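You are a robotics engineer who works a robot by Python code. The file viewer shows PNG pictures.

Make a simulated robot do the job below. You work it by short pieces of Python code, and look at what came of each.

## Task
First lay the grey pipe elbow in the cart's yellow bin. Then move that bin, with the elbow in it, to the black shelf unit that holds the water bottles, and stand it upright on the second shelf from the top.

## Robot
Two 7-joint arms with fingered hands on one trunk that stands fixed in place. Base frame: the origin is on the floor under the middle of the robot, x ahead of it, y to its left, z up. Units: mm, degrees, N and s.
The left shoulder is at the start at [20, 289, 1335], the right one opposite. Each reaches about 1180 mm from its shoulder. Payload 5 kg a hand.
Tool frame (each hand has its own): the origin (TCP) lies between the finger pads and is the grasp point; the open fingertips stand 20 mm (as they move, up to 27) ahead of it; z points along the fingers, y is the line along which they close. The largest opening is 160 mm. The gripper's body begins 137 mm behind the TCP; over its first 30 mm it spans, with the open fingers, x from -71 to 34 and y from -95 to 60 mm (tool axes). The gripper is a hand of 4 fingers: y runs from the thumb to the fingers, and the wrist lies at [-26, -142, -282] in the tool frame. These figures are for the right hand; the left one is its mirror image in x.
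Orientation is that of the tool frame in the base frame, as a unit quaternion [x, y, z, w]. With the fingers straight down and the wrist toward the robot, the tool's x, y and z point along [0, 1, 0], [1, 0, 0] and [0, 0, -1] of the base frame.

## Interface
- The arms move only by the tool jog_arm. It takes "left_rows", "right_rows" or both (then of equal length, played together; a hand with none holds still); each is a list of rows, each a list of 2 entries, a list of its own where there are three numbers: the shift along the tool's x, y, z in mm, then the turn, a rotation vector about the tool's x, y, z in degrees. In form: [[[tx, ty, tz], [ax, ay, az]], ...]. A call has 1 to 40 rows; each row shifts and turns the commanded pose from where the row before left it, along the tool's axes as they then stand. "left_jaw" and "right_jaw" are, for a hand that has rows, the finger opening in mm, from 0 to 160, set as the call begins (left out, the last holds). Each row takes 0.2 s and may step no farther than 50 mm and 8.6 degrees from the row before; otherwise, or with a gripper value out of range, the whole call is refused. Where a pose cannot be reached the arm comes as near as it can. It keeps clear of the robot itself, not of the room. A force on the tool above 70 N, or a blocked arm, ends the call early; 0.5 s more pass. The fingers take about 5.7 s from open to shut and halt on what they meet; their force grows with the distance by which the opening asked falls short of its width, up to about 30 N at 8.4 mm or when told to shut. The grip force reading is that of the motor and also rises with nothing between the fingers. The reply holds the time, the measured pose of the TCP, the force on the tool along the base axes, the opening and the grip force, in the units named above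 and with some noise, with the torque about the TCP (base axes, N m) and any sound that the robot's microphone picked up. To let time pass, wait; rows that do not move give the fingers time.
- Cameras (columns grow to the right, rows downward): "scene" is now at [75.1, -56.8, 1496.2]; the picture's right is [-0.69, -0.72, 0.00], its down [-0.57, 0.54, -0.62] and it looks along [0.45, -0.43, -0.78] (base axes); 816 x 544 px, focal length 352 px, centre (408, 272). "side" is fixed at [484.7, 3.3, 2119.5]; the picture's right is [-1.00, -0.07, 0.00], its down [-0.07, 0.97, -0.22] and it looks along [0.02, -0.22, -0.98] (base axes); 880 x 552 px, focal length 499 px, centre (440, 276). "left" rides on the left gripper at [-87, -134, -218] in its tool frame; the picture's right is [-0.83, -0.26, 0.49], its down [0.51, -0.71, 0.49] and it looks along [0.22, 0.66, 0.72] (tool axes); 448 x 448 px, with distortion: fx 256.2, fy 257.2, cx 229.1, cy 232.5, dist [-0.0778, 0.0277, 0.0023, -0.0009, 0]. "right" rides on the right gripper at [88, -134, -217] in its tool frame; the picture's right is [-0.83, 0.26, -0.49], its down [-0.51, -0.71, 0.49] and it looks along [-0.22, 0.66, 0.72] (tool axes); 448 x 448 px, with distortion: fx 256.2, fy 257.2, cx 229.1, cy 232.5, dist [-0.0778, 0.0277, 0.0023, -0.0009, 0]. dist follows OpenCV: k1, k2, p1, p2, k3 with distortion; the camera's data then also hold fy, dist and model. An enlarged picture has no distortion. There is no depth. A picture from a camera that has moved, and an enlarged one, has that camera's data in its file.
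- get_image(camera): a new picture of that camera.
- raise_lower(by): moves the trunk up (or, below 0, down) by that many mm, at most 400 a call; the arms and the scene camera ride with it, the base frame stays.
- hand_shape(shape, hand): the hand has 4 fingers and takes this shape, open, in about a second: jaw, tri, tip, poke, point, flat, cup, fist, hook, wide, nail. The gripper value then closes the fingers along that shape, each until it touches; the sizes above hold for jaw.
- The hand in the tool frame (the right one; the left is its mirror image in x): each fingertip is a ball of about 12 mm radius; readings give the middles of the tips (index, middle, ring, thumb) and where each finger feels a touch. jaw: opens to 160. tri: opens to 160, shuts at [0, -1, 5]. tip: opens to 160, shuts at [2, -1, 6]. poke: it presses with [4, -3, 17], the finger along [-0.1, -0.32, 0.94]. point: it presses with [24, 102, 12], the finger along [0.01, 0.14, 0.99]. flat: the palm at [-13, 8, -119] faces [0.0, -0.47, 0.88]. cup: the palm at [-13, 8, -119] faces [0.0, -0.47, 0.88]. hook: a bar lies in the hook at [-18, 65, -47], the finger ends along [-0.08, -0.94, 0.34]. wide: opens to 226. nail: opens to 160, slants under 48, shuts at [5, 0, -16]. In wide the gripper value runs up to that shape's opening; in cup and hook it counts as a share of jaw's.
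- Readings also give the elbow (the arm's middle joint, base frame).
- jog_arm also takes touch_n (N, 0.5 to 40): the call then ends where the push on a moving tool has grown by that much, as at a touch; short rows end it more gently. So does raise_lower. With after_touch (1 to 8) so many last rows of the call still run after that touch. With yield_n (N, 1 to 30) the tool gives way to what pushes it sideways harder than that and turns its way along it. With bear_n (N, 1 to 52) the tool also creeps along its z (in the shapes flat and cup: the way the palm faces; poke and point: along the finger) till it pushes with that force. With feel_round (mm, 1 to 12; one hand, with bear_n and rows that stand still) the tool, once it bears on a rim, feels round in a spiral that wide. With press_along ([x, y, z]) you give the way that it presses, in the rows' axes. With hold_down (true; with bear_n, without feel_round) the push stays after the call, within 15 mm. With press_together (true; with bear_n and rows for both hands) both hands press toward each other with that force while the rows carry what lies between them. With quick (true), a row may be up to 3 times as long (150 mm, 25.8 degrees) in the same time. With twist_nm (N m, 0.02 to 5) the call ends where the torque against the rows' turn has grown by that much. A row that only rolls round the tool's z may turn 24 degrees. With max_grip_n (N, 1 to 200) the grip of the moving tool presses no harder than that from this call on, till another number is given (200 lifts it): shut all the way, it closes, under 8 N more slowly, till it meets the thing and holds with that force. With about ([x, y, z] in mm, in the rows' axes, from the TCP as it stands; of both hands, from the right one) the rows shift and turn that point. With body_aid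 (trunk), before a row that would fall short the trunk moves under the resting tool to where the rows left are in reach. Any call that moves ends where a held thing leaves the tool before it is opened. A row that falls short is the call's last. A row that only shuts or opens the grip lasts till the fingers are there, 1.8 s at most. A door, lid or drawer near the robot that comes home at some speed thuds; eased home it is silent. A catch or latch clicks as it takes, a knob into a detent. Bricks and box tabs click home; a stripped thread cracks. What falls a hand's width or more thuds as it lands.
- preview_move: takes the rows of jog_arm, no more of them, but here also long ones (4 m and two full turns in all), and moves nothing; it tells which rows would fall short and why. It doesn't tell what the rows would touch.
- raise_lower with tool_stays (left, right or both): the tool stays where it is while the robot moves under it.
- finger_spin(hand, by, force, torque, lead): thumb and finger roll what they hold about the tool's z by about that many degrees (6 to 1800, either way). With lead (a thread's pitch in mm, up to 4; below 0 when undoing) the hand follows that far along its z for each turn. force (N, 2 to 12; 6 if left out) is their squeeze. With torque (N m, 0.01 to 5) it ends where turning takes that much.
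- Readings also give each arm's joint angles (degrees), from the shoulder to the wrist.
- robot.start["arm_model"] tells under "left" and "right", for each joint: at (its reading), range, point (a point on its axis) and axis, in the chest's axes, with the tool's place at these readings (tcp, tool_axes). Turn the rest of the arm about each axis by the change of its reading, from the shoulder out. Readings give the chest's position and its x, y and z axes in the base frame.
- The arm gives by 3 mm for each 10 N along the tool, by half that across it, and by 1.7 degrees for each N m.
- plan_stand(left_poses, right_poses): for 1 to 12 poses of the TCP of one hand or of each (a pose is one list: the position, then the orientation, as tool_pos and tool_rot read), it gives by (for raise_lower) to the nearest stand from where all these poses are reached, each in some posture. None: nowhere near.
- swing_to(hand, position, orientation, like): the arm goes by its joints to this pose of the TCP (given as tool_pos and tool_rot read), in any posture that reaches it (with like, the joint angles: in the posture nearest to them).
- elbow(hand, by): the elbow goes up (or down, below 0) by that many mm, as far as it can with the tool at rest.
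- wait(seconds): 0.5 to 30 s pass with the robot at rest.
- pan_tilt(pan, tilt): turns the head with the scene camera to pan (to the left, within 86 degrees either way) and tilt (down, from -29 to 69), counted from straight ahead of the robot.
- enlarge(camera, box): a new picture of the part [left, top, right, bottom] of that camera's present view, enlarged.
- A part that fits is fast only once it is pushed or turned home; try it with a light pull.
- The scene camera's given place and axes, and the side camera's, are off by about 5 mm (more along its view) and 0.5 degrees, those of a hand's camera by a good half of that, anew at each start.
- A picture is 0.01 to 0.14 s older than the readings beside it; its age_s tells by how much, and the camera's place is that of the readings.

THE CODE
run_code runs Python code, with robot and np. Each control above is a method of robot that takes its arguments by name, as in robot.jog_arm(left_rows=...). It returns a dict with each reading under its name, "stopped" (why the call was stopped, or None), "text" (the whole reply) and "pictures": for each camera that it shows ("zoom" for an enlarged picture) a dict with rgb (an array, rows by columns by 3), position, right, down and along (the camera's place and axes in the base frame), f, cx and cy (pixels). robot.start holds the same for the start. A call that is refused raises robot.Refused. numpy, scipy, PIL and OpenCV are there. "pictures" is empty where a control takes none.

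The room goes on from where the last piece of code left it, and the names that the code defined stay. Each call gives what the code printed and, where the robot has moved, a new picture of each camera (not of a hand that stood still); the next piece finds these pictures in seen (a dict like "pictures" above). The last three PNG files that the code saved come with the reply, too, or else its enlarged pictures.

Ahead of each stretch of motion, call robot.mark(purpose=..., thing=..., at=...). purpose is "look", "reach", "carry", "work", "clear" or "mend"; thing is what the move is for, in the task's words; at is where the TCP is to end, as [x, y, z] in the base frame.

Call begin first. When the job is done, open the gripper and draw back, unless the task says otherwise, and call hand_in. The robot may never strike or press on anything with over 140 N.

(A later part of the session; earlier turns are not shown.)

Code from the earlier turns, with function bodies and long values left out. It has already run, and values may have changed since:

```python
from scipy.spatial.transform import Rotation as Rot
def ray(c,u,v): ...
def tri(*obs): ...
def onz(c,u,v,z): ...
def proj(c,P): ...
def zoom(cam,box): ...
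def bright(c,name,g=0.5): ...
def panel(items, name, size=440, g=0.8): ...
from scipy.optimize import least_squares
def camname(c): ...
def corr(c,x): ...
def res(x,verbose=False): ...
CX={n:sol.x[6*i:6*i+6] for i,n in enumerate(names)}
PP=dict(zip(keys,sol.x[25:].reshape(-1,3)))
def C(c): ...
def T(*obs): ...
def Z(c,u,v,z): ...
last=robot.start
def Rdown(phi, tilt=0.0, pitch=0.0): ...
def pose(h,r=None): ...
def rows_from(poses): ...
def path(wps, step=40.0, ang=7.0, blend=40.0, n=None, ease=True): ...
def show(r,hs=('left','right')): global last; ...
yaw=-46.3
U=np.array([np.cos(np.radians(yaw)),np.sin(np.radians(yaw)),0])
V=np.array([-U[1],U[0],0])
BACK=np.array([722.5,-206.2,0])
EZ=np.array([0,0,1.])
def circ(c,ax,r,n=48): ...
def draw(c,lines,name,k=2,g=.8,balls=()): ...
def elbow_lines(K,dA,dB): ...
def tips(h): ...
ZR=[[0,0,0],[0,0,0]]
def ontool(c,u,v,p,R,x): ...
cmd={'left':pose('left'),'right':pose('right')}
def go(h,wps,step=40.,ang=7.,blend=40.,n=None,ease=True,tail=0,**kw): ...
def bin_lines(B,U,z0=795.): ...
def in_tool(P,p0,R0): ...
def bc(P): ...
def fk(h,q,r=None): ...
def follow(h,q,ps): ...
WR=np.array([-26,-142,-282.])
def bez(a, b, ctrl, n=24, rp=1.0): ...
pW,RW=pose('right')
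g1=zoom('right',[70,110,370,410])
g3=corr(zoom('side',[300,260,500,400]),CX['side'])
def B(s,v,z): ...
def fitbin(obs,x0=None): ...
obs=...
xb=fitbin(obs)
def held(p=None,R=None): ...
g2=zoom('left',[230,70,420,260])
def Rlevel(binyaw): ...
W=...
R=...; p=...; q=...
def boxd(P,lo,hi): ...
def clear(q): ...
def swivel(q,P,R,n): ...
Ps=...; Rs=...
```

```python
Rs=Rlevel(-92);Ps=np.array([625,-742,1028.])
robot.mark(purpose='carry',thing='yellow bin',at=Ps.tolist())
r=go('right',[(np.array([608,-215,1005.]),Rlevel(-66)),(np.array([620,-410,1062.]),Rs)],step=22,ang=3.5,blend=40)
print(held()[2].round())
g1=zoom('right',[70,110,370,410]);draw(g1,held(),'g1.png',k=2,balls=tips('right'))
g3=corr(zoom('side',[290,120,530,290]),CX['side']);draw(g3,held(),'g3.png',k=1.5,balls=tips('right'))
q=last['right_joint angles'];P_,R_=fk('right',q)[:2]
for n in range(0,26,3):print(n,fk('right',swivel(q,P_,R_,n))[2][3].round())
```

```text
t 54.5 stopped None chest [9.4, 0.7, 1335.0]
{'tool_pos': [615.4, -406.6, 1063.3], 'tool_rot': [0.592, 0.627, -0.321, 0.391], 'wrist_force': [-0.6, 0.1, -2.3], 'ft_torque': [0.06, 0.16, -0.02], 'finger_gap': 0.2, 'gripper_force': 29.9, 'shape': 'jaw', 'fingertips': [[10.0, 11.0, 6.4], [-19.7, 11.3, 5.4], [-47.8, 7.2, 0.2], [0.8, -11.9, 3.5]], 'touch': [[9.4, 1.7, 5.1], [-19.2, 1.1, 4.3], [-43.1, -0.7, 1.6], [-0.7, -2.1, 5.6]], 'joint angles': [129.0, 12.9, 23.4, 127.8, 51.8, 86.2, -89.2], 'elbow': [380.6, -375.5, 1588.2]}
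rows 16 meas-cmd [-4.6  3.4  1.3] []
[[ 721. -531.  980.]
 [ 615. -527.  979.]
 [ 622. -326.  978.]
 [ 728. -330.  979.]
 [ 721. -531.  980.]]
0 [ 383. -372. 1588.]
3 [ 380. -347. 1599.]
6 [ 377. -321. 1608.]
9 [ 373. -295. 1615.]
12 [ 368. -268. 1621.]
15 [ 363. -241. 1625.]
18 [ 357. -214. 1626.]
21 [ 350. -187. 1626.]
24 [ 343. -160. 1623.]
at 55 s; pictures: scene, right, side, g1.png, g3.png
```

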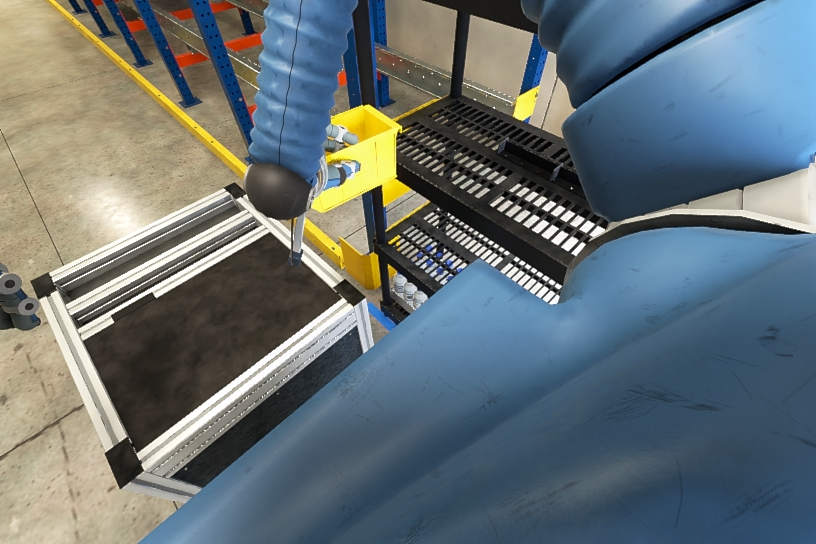

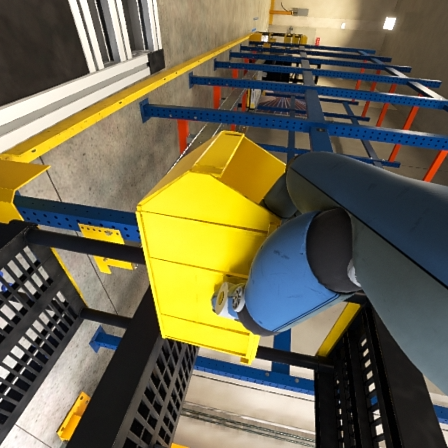

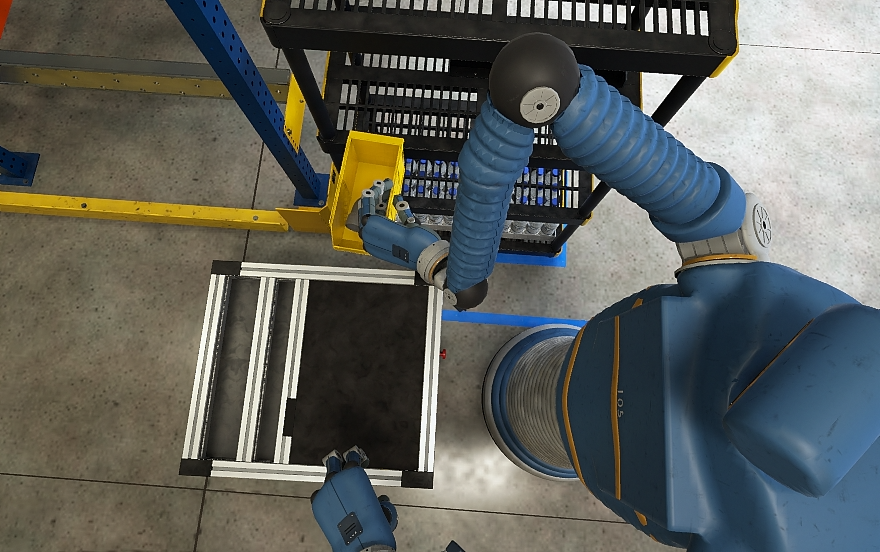

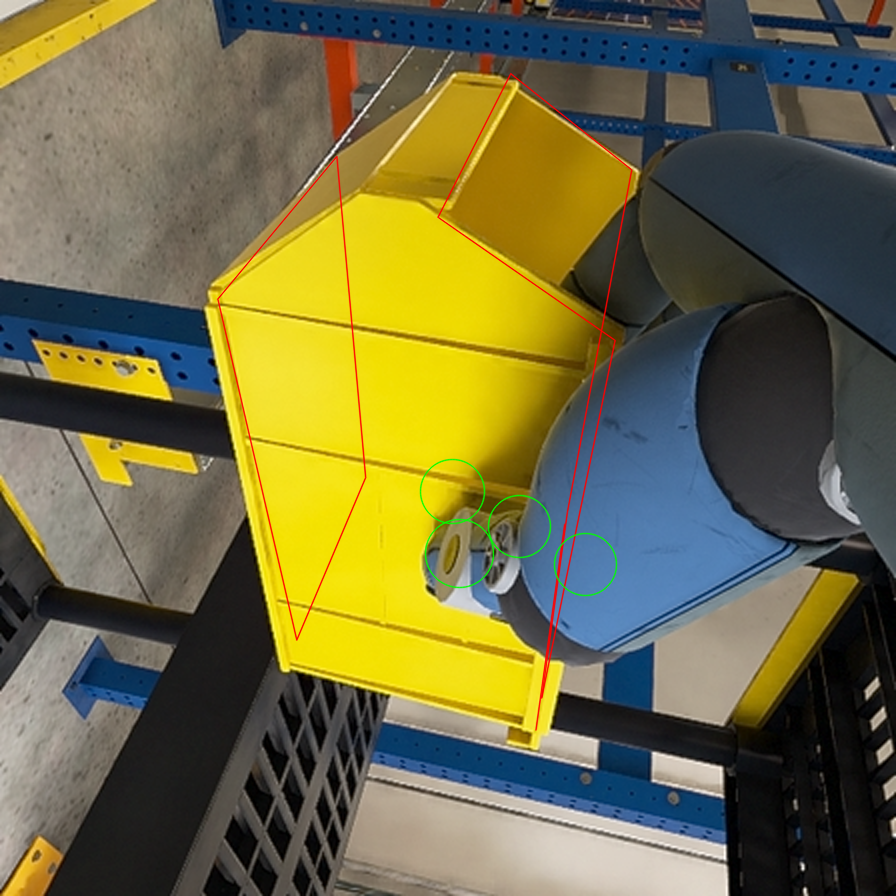

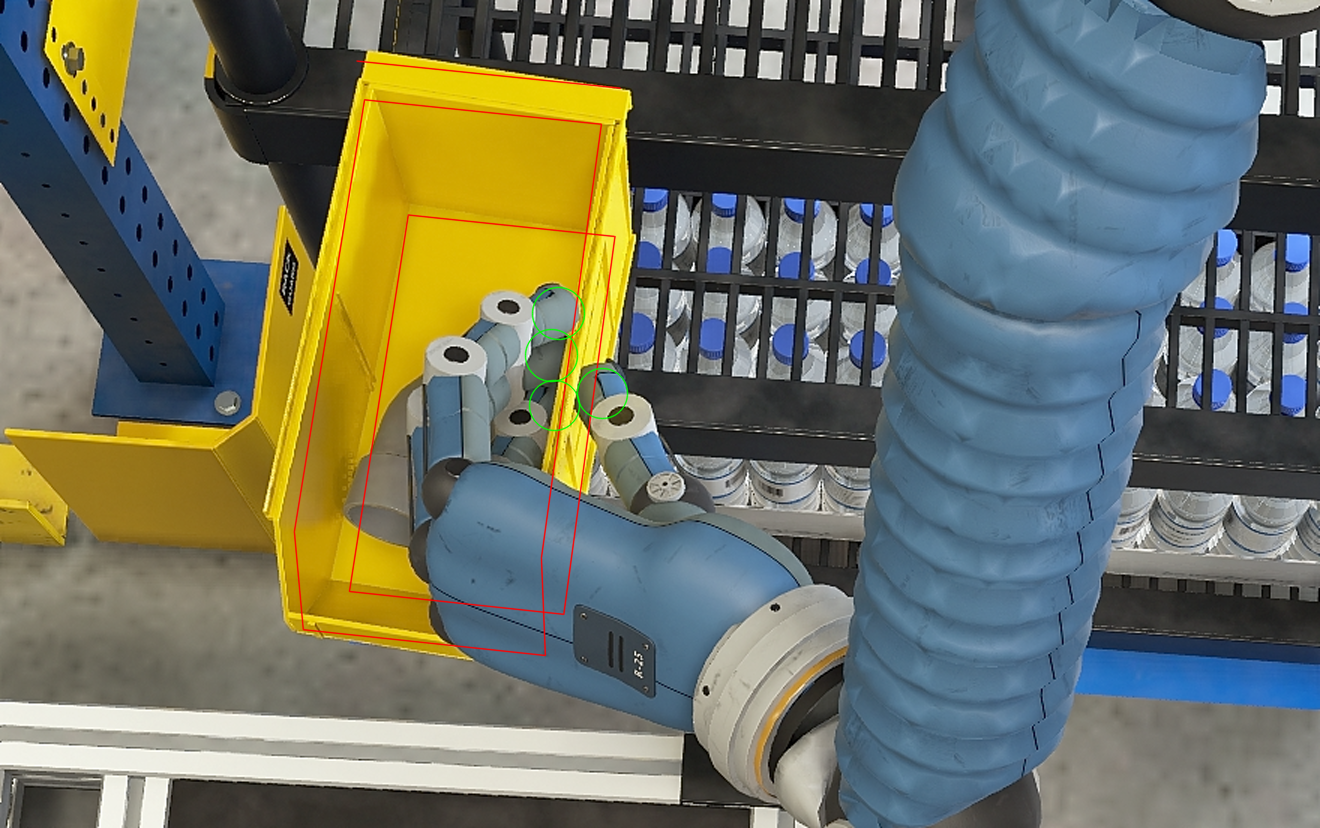

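```python
obs=[(g3,1.5,PP['binA'],368,52),(g3,1.5,PP['binB'],630,89),(g3,1.5,B(242,57,868),290,632),(g3,1.5,B(209,62.5,921),264,513),
(g1,2,B(241,56,868),518,82),(g1,2,B(241,-56,868),448,212),(g1,2,B(199,-59,795),205,306),(g1,2,B(-3,-60,796),282,671)]
xb=fitbin(obs);print(xb.round(1))
r=robot.elbow(hand='right',by=38);show(r,['right'])
Rs=Rlevel(-93);Ps=np.array([628,-745,1028.])
Q=follow('right',last['right_joint angles'],path([pose('right'),(Ps+[0,25,28],Rs),(Ps,Rs)],blend=15))
print(fk('right',Q[-1])[2][3].round(),np.min([clear(q) for q in Q],axis=0))
def shelf_lines():
    return [np.array([[10,-602,z],[840,-602,z],[840,-1020,z],[10,-1020,z]],float)[[0,1,2,3]] for z in (942,1310)]
g1=zoom('right',[90,250,448,448]);draw(g1,[np.array([[520,-602,z],[840,-602,z],[840,-1020,z],[700,-1020,z]],float) for z in(942,1310)],'g1.png',k=2,g=.6)
```

```text
res [  1.   1.   1.  -0.   1. -12.   5.  -0.  -4.  -1.   0.  -3.   3.   2.
   1.  -7.]
[-0.1 -0.5 -0.2 10.1  0.7  1.4]
t 55.8 stopped None chest [9.3, 1.2, 1332.9]
{'tool_pos': [615.1, -407.4, 1063.8], 'tool_rot': [0.592, 0.627, -0.321, 0.391], 'wrist_force': [-0.5, -0.4, -2.0], 'ft_torque': [0.05, 0.09, -0.01], 'finger_gap': 0.2, 'gripper_force': 29.8, 'shape': 'jaw', 'fingertips': [[10.0, 11.0, 6.4], [-19.7, 11.3, 5.4], [-48.2, 8.6, -0.7], [0.8, -11.9, 3.5]], 'touch': [[9.9, 1.4, 5.1], [-18.4, 0.3, 4.5], [-43.1, -0.3, 2.3], [-0.3, -2.5, 6.6]], 'joint angles': [134.0, -1.8, 13.8, 127.8, 56.7, 72.6, -79.3], 'elbow': [364.4, -268.4, 1621.3]}
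[ 340. -490. 1576.] [24 85]
at 56 s; pictures: scene, side, g1.png
```

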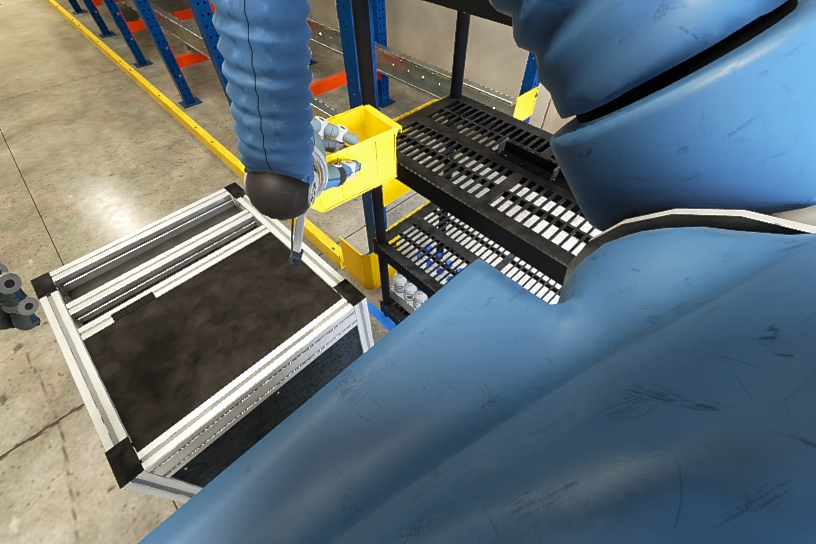

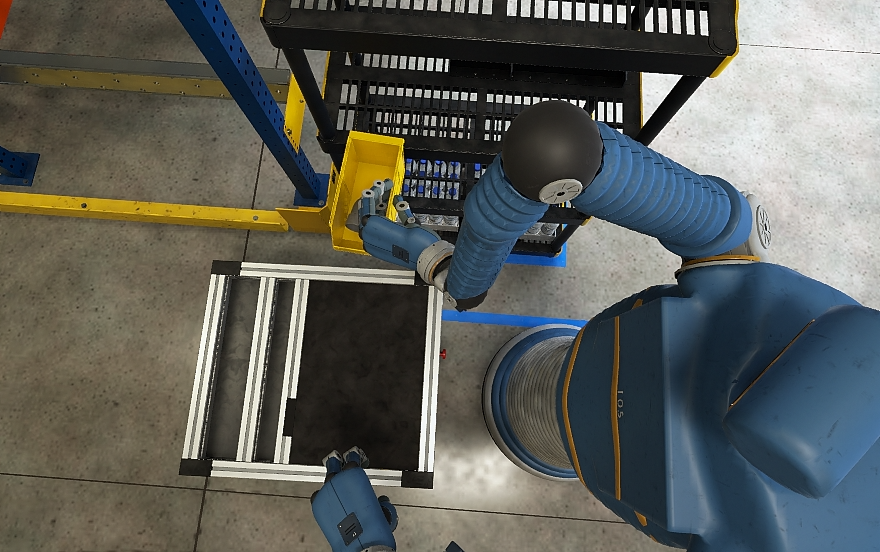

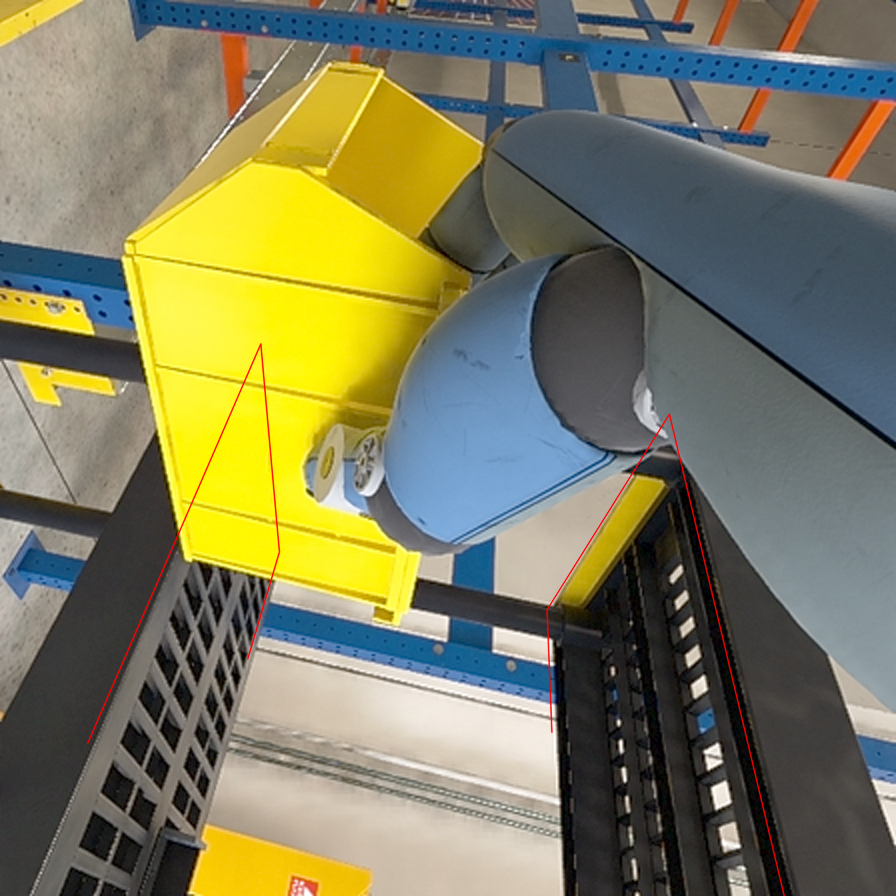

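```python
Rs=Rlevel(-96);Ps=np.array([624,-738,1030.])
wp=[(Ps+[0,35,31],Rs),(Ps+[0,0,14],Rs)]
Q=follow('right',last['right_joint angles'],path([pose('right')]+wp+[(Ps,Rs)],blend=15))
cl=np.min([clear(q) for q in Q],axis=0);print(fk('right',Q[-1])[2][3].round(),cl)
assert cl[0]>=35
r=go('right',wp,step=24,ang=3.5,blend=20)
print('clear',clear(last['right_joint angles']))
if r['stopped'] is None and r['right_wrist_force'][2]<0:
    r=go('right',[(Ps-12*EZ,Rs)],step=2.5,ease=False,touch_n=4)
print(held()[2].round())
g1=zoom('right',[50,110,370,430]);draw(g1,[],'g1.png',k=2,g=.6)
g3=corr(zoom('side',[290,10,530,180]),CX['side']);draw(g3,held(),'g3.png',k=1.5,balls=tips('right'))
```

```text
[ 345. -479. 1577.] [39 88]
t 60.2 stopped None chest [9.9, -2.6, 1335.2]
{'tool_pos': [621.7, -735.7, 1045.3], 'tool_rot': [0.6, 0.617, -0.33, 0.388], 'wrist_force': [-0.3, -0.7, -2.1], 'ft_torque': [0.03, 0.14, 0.02], 'finger_gap': 0.2, 'gripper_force': 29.7, 'shape': 'jaw', 'fingertips': [[8.2, 9.2, 6.8], [-20.3, 10.4, 5.7], [-47.4, 7.3, 0.0], [-0.1, -12.3, 4.2]], 'touch': [[10.1, 2.1, 4.9], [-19.0, 1.5, 3.3], [-43.3, -0.3, 2.0], [-1.4, -2.3, 5.9]], 'joint angles': [134.7, 23.5, -16.8, 118.6, 19.2, 59.9, -76.3], 'elbow': [331.9, -476.4, 1599.0]}
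rows 16 meas-cmd [-2.3  2.3  1.3] []
clear (42, 83)
t 62.4 stopped stopped in row 8 (right hand): the force on the tool changed by as much as was asked; the commanded pose now lies on the row's line, as far along as the tool got chest [10.0, -2.6, 1335.2]
{'tool_pos': [621.2, -735.9, 1032.5], 'tool_rot': [0.601, 0.617, -0.329, 0.387], 'wrist_force': [-0.5, 0.7, -0.8], 'ft_torque': [0.05, 0.15, 0.01], 'finger_gap': 0.2, 'gripper_force': 30.0, 'shape': 'jaw', 'fingertips': [[8.2, 9.2, 6.8], [-20.3, 10.4, 5.7], [-47.5, 7.8, 0.2], [-0.1, -12.3, 4.2]], 'touch': [[9.7, 1.4, 4.4], [-19.4, 0.5, 4.3], [-43.1, 0.0, 1.6], [-0.1, -1.8, 6.0]], 'joint angles': [132.8, 23.6, -16.3, 118.0, 19.0, 60.7, -75.5], 'elbow': [338.5, -475.9, 1586.4]}
rows 11 meas-cmd [0. 0. 0.] []
[[ 718. -867.  948.]
 [ 612. -856.  948.]
 [ 633. -656.  949.]
 [ 738. -667.  948.]
 [ 718. -867.  948.]]
at 62 s; pictures: scene, right, side, g1.png, g3.png
```

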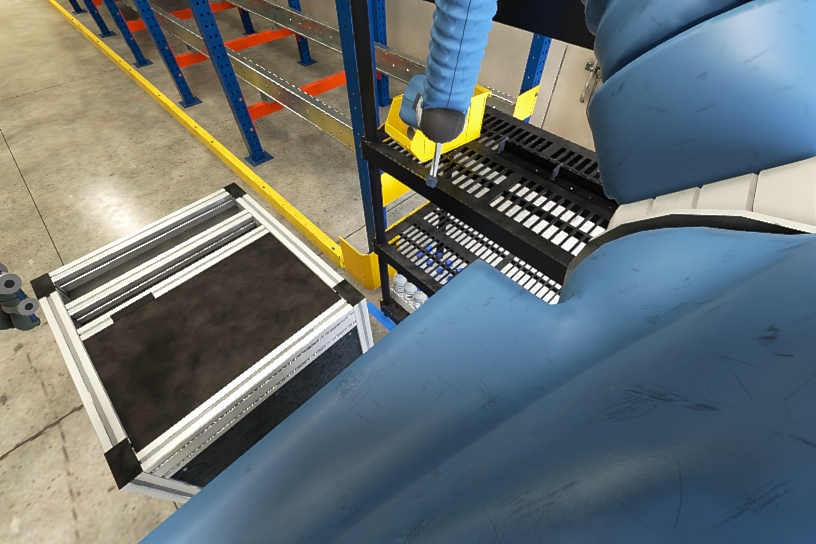

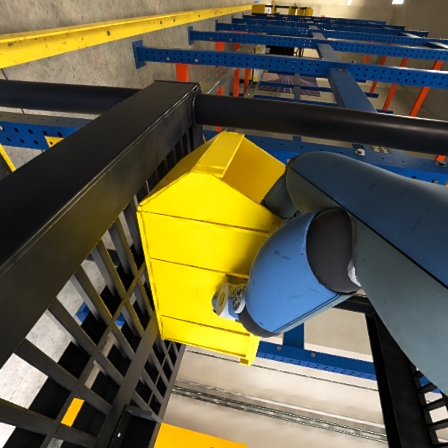

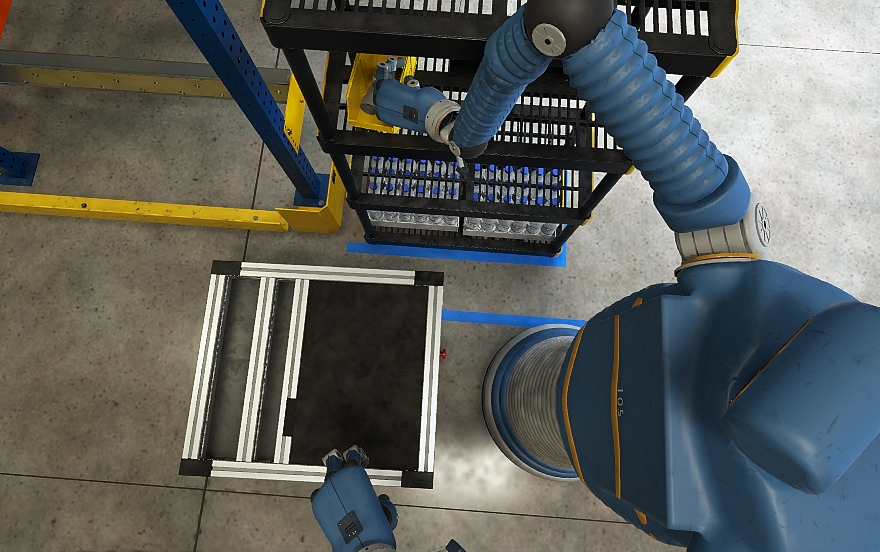

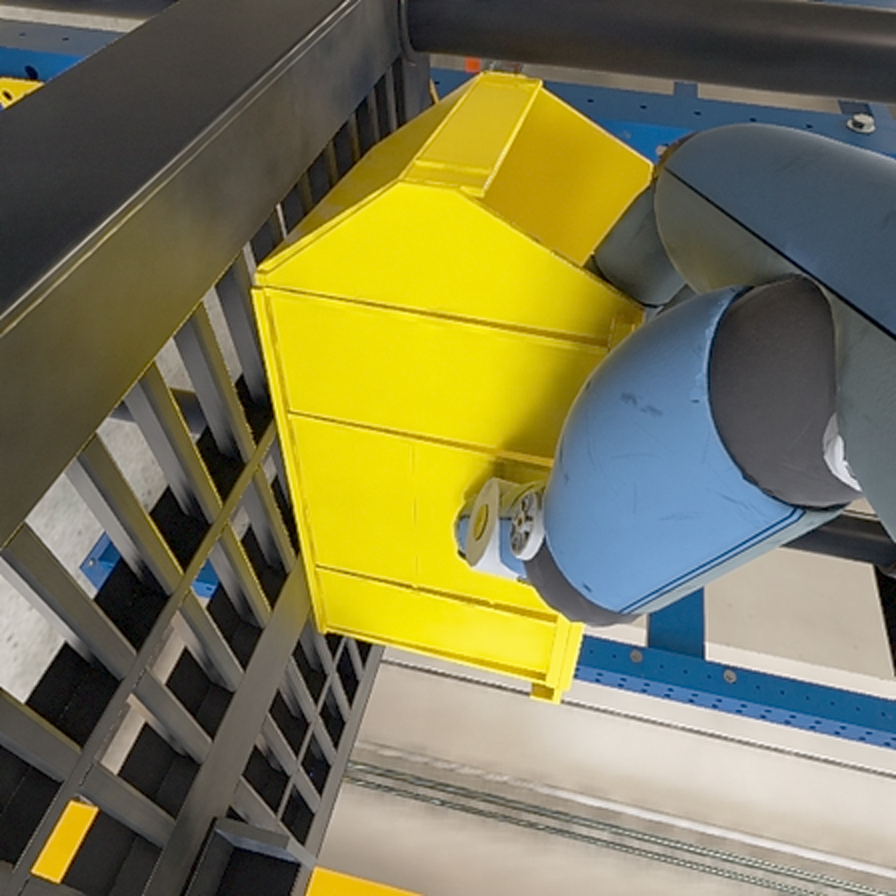

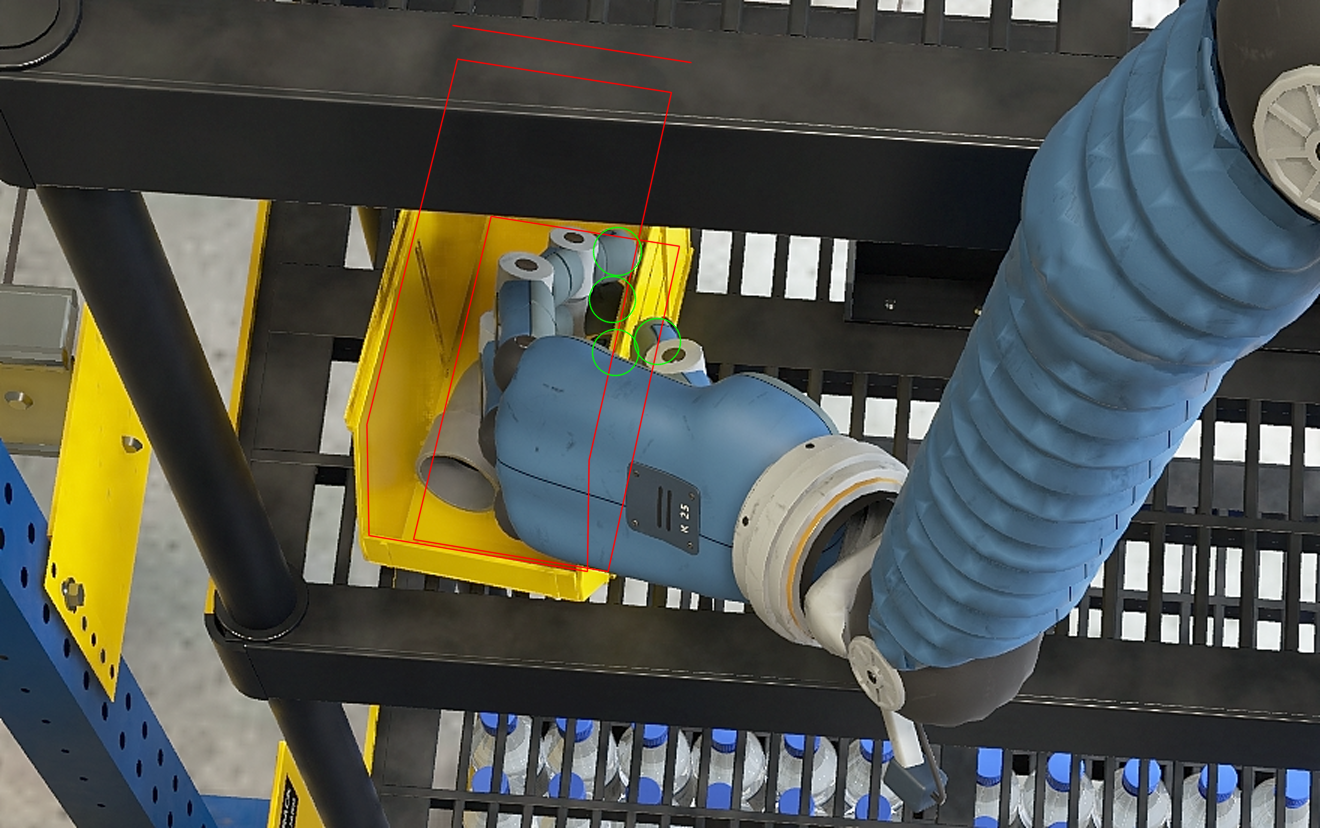

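```python
p,R=cmd['right'];bk=np.array([.105,.995,0])
end=np.array([632,-460,1105.])
wp=[(p+45*bk+55*EZ,R),(end,R)]
Q=follow('right',last['right_joint angles'],path([(p,R)]+wp,step=15,blend=20))
cl=np.min([clear(q) for q in Q],axis=0);print(cl);assert cl.min()>30
robot.mark(purpose='clear',thing='yellow bin',at=end.tolist())
r=robot.jog_arm(right_rows=[ZR],right_jaw=44);show(r,['right'])
if 'right_touch' not in r:
    r=go('right',wp,step=28,blend=20)
g1=zoom('right',[100,240,320,448]);draw(g1,[],'g1.png',k=2,g=.7)
g2=zoom('scene',[350,60,560,200]);draw(g2,[],'g2.png',k=1.5,g=.7)
g3=zoom('side',[290,20,690,200]);draw(g3,[],'g3.png',k=1.5,g=.6)
```

```text
[40 80]
t 63.8 stopped None chest [9.8, -2.4, 1335.2]
{'tool_pos': [621.4, -736.1, 1032.6], 'tool_rot': [0.601, 0.617, -0.329, 0.387], 'wrist_force': [-0.8, 0.6, 1.4], 'mean force': [0.11, 0.17, -0.69], 'ft_torque': [-0.02, -0.01, 0.0], 'finger_gap': 44.1, 'gripper_force': 0.1, 'shape': 'jaw', 'fingertips': [[10.9, 34.3, 5.9], [-19.7, 33.9, 6.3], [-47.9, 35.0, 1.0], [-0.3, -34.7, 4.4]], 'joint angles': [132.8, 23.6, -16.3, 117.9, 19.0, 60.6, -75.4], 'elbow': [338.5, -475.9, 1586.4]}
t 67.5 stopped None chest [9.0, 0.1, 1334.4]
{'tool_pos': [630.7, -460.0, 1107.2], 'tool_rot': [0.601, 0.617, -0.33, 0.388], 'wrist_force': [-0.5, 0.1, 0.7], 'ft_torque': [-0.04, 0.0, 0.03], 'finger_gap': 44.0, 'gripper_force': 0.0, 'shape': 'jaw', 'fingertips': [[10.9, 34.3, 5.9], [-19.7, 33.9, 6.3], [-47.9, 35.0, 1.0], [0.5, -36.0, 4.2]], 'joint angles': [139.8, -1.5, 7.1, 127.1, 55.7, 64.9, -81.9], 'elbow': [333.8, -276.5, 1656.8]}
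rows 13 meas-cmd [-1.3  0.   2.2] []
at 68 s; pictures: scene, right, side, g1.png, g2.png, g3.png
```

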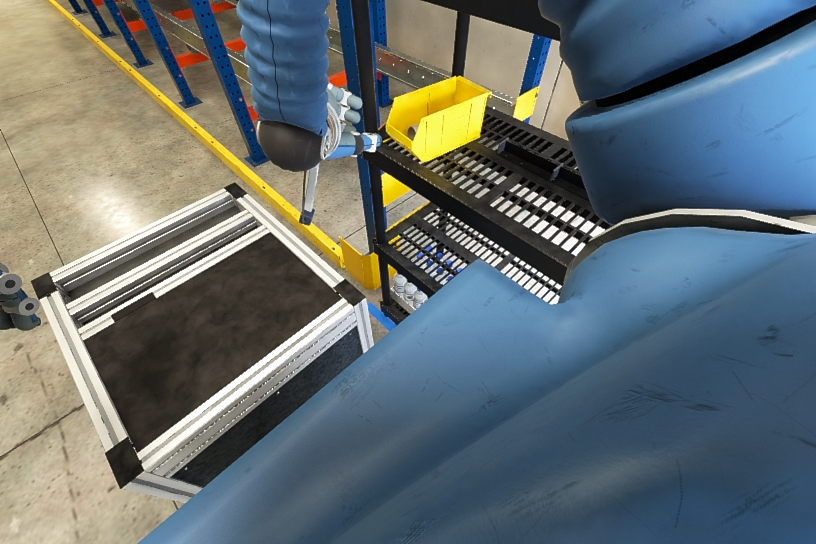

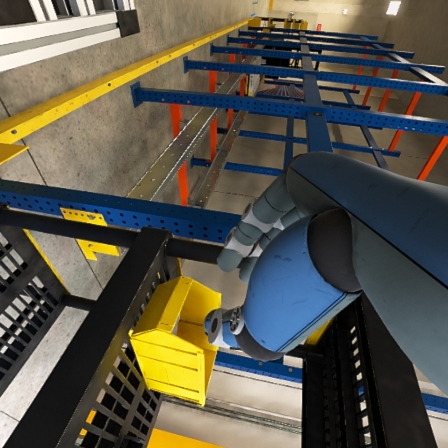

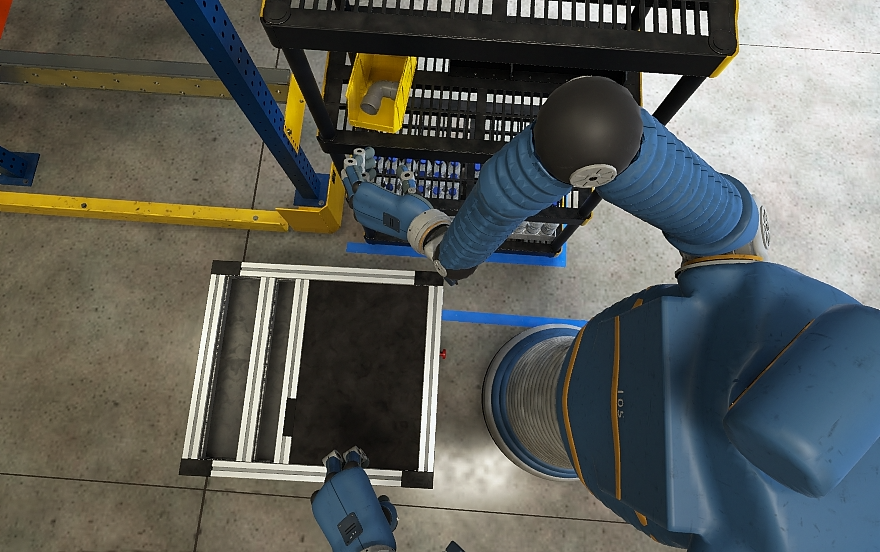

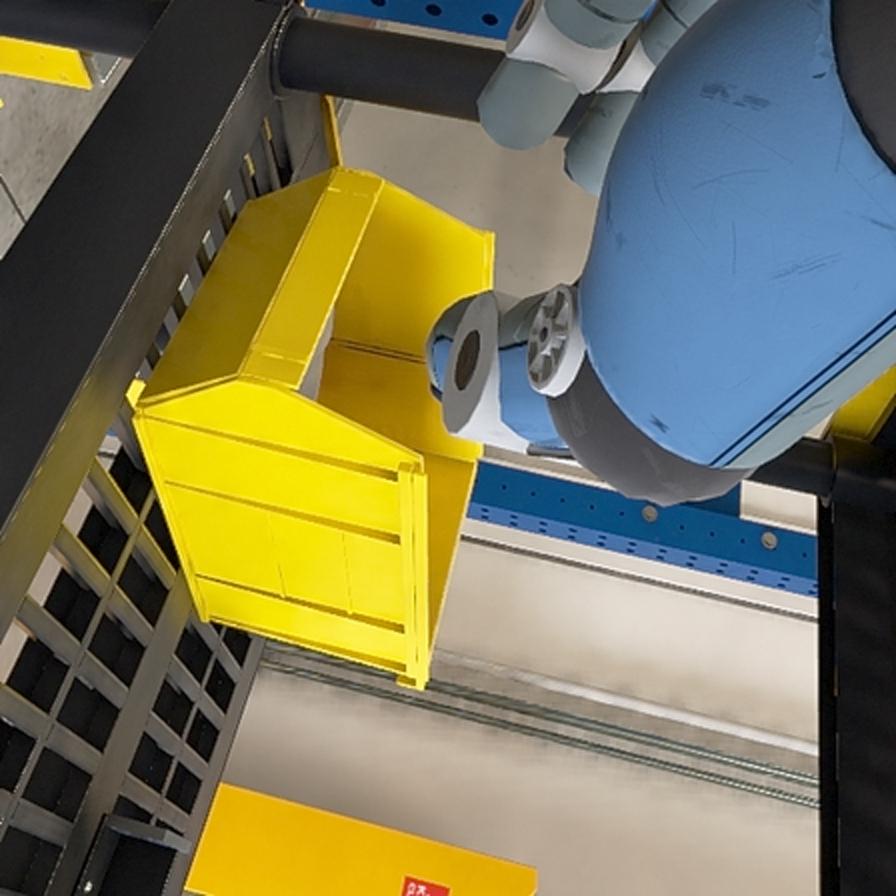

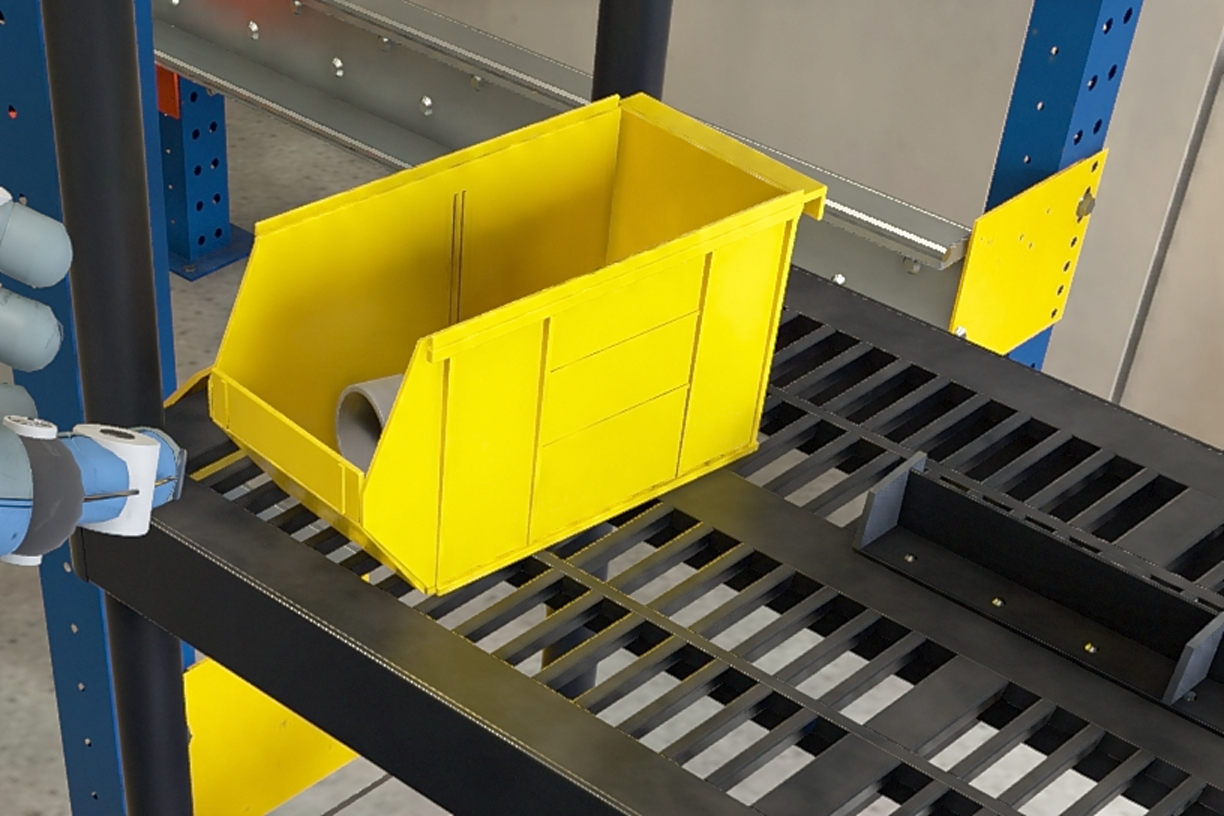

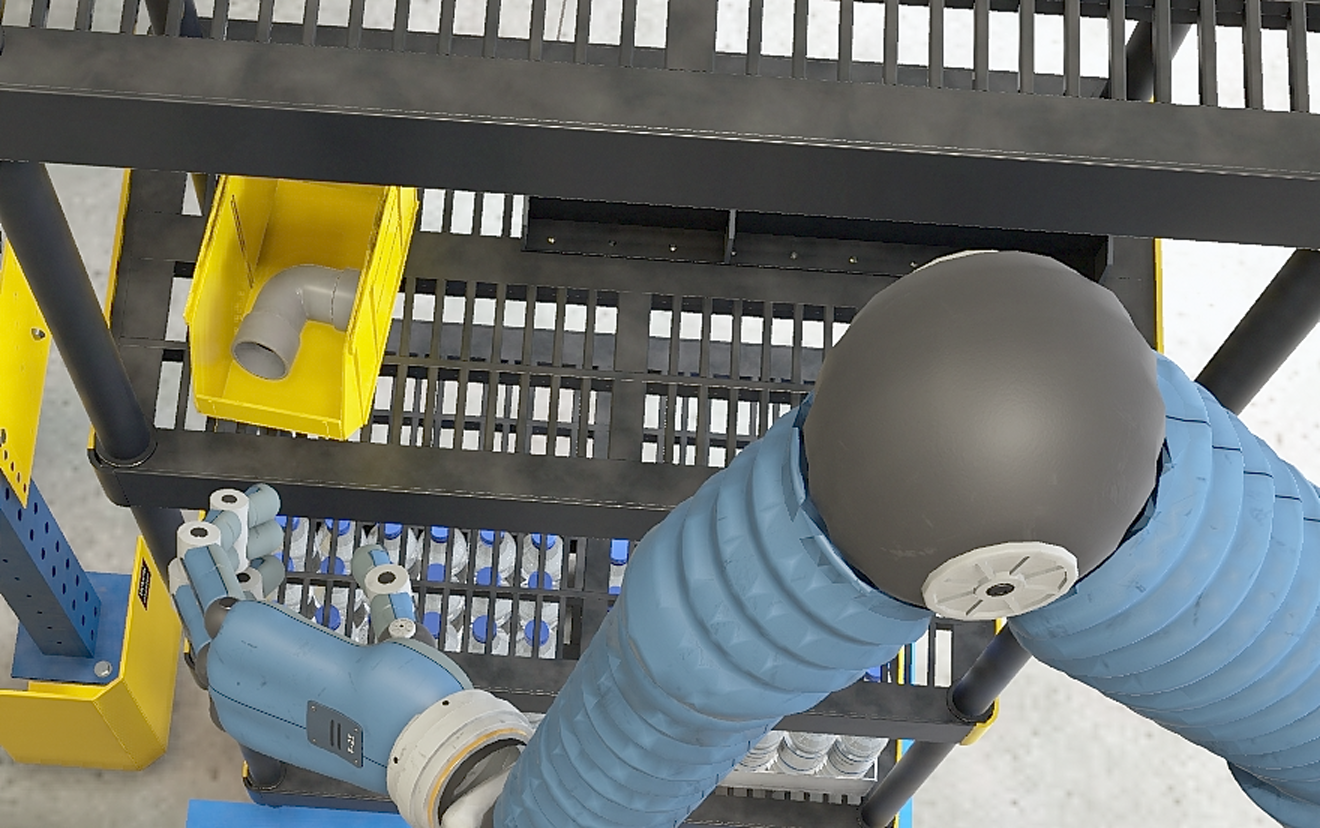

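Request:
hand_in()

```text
Handed in.
```

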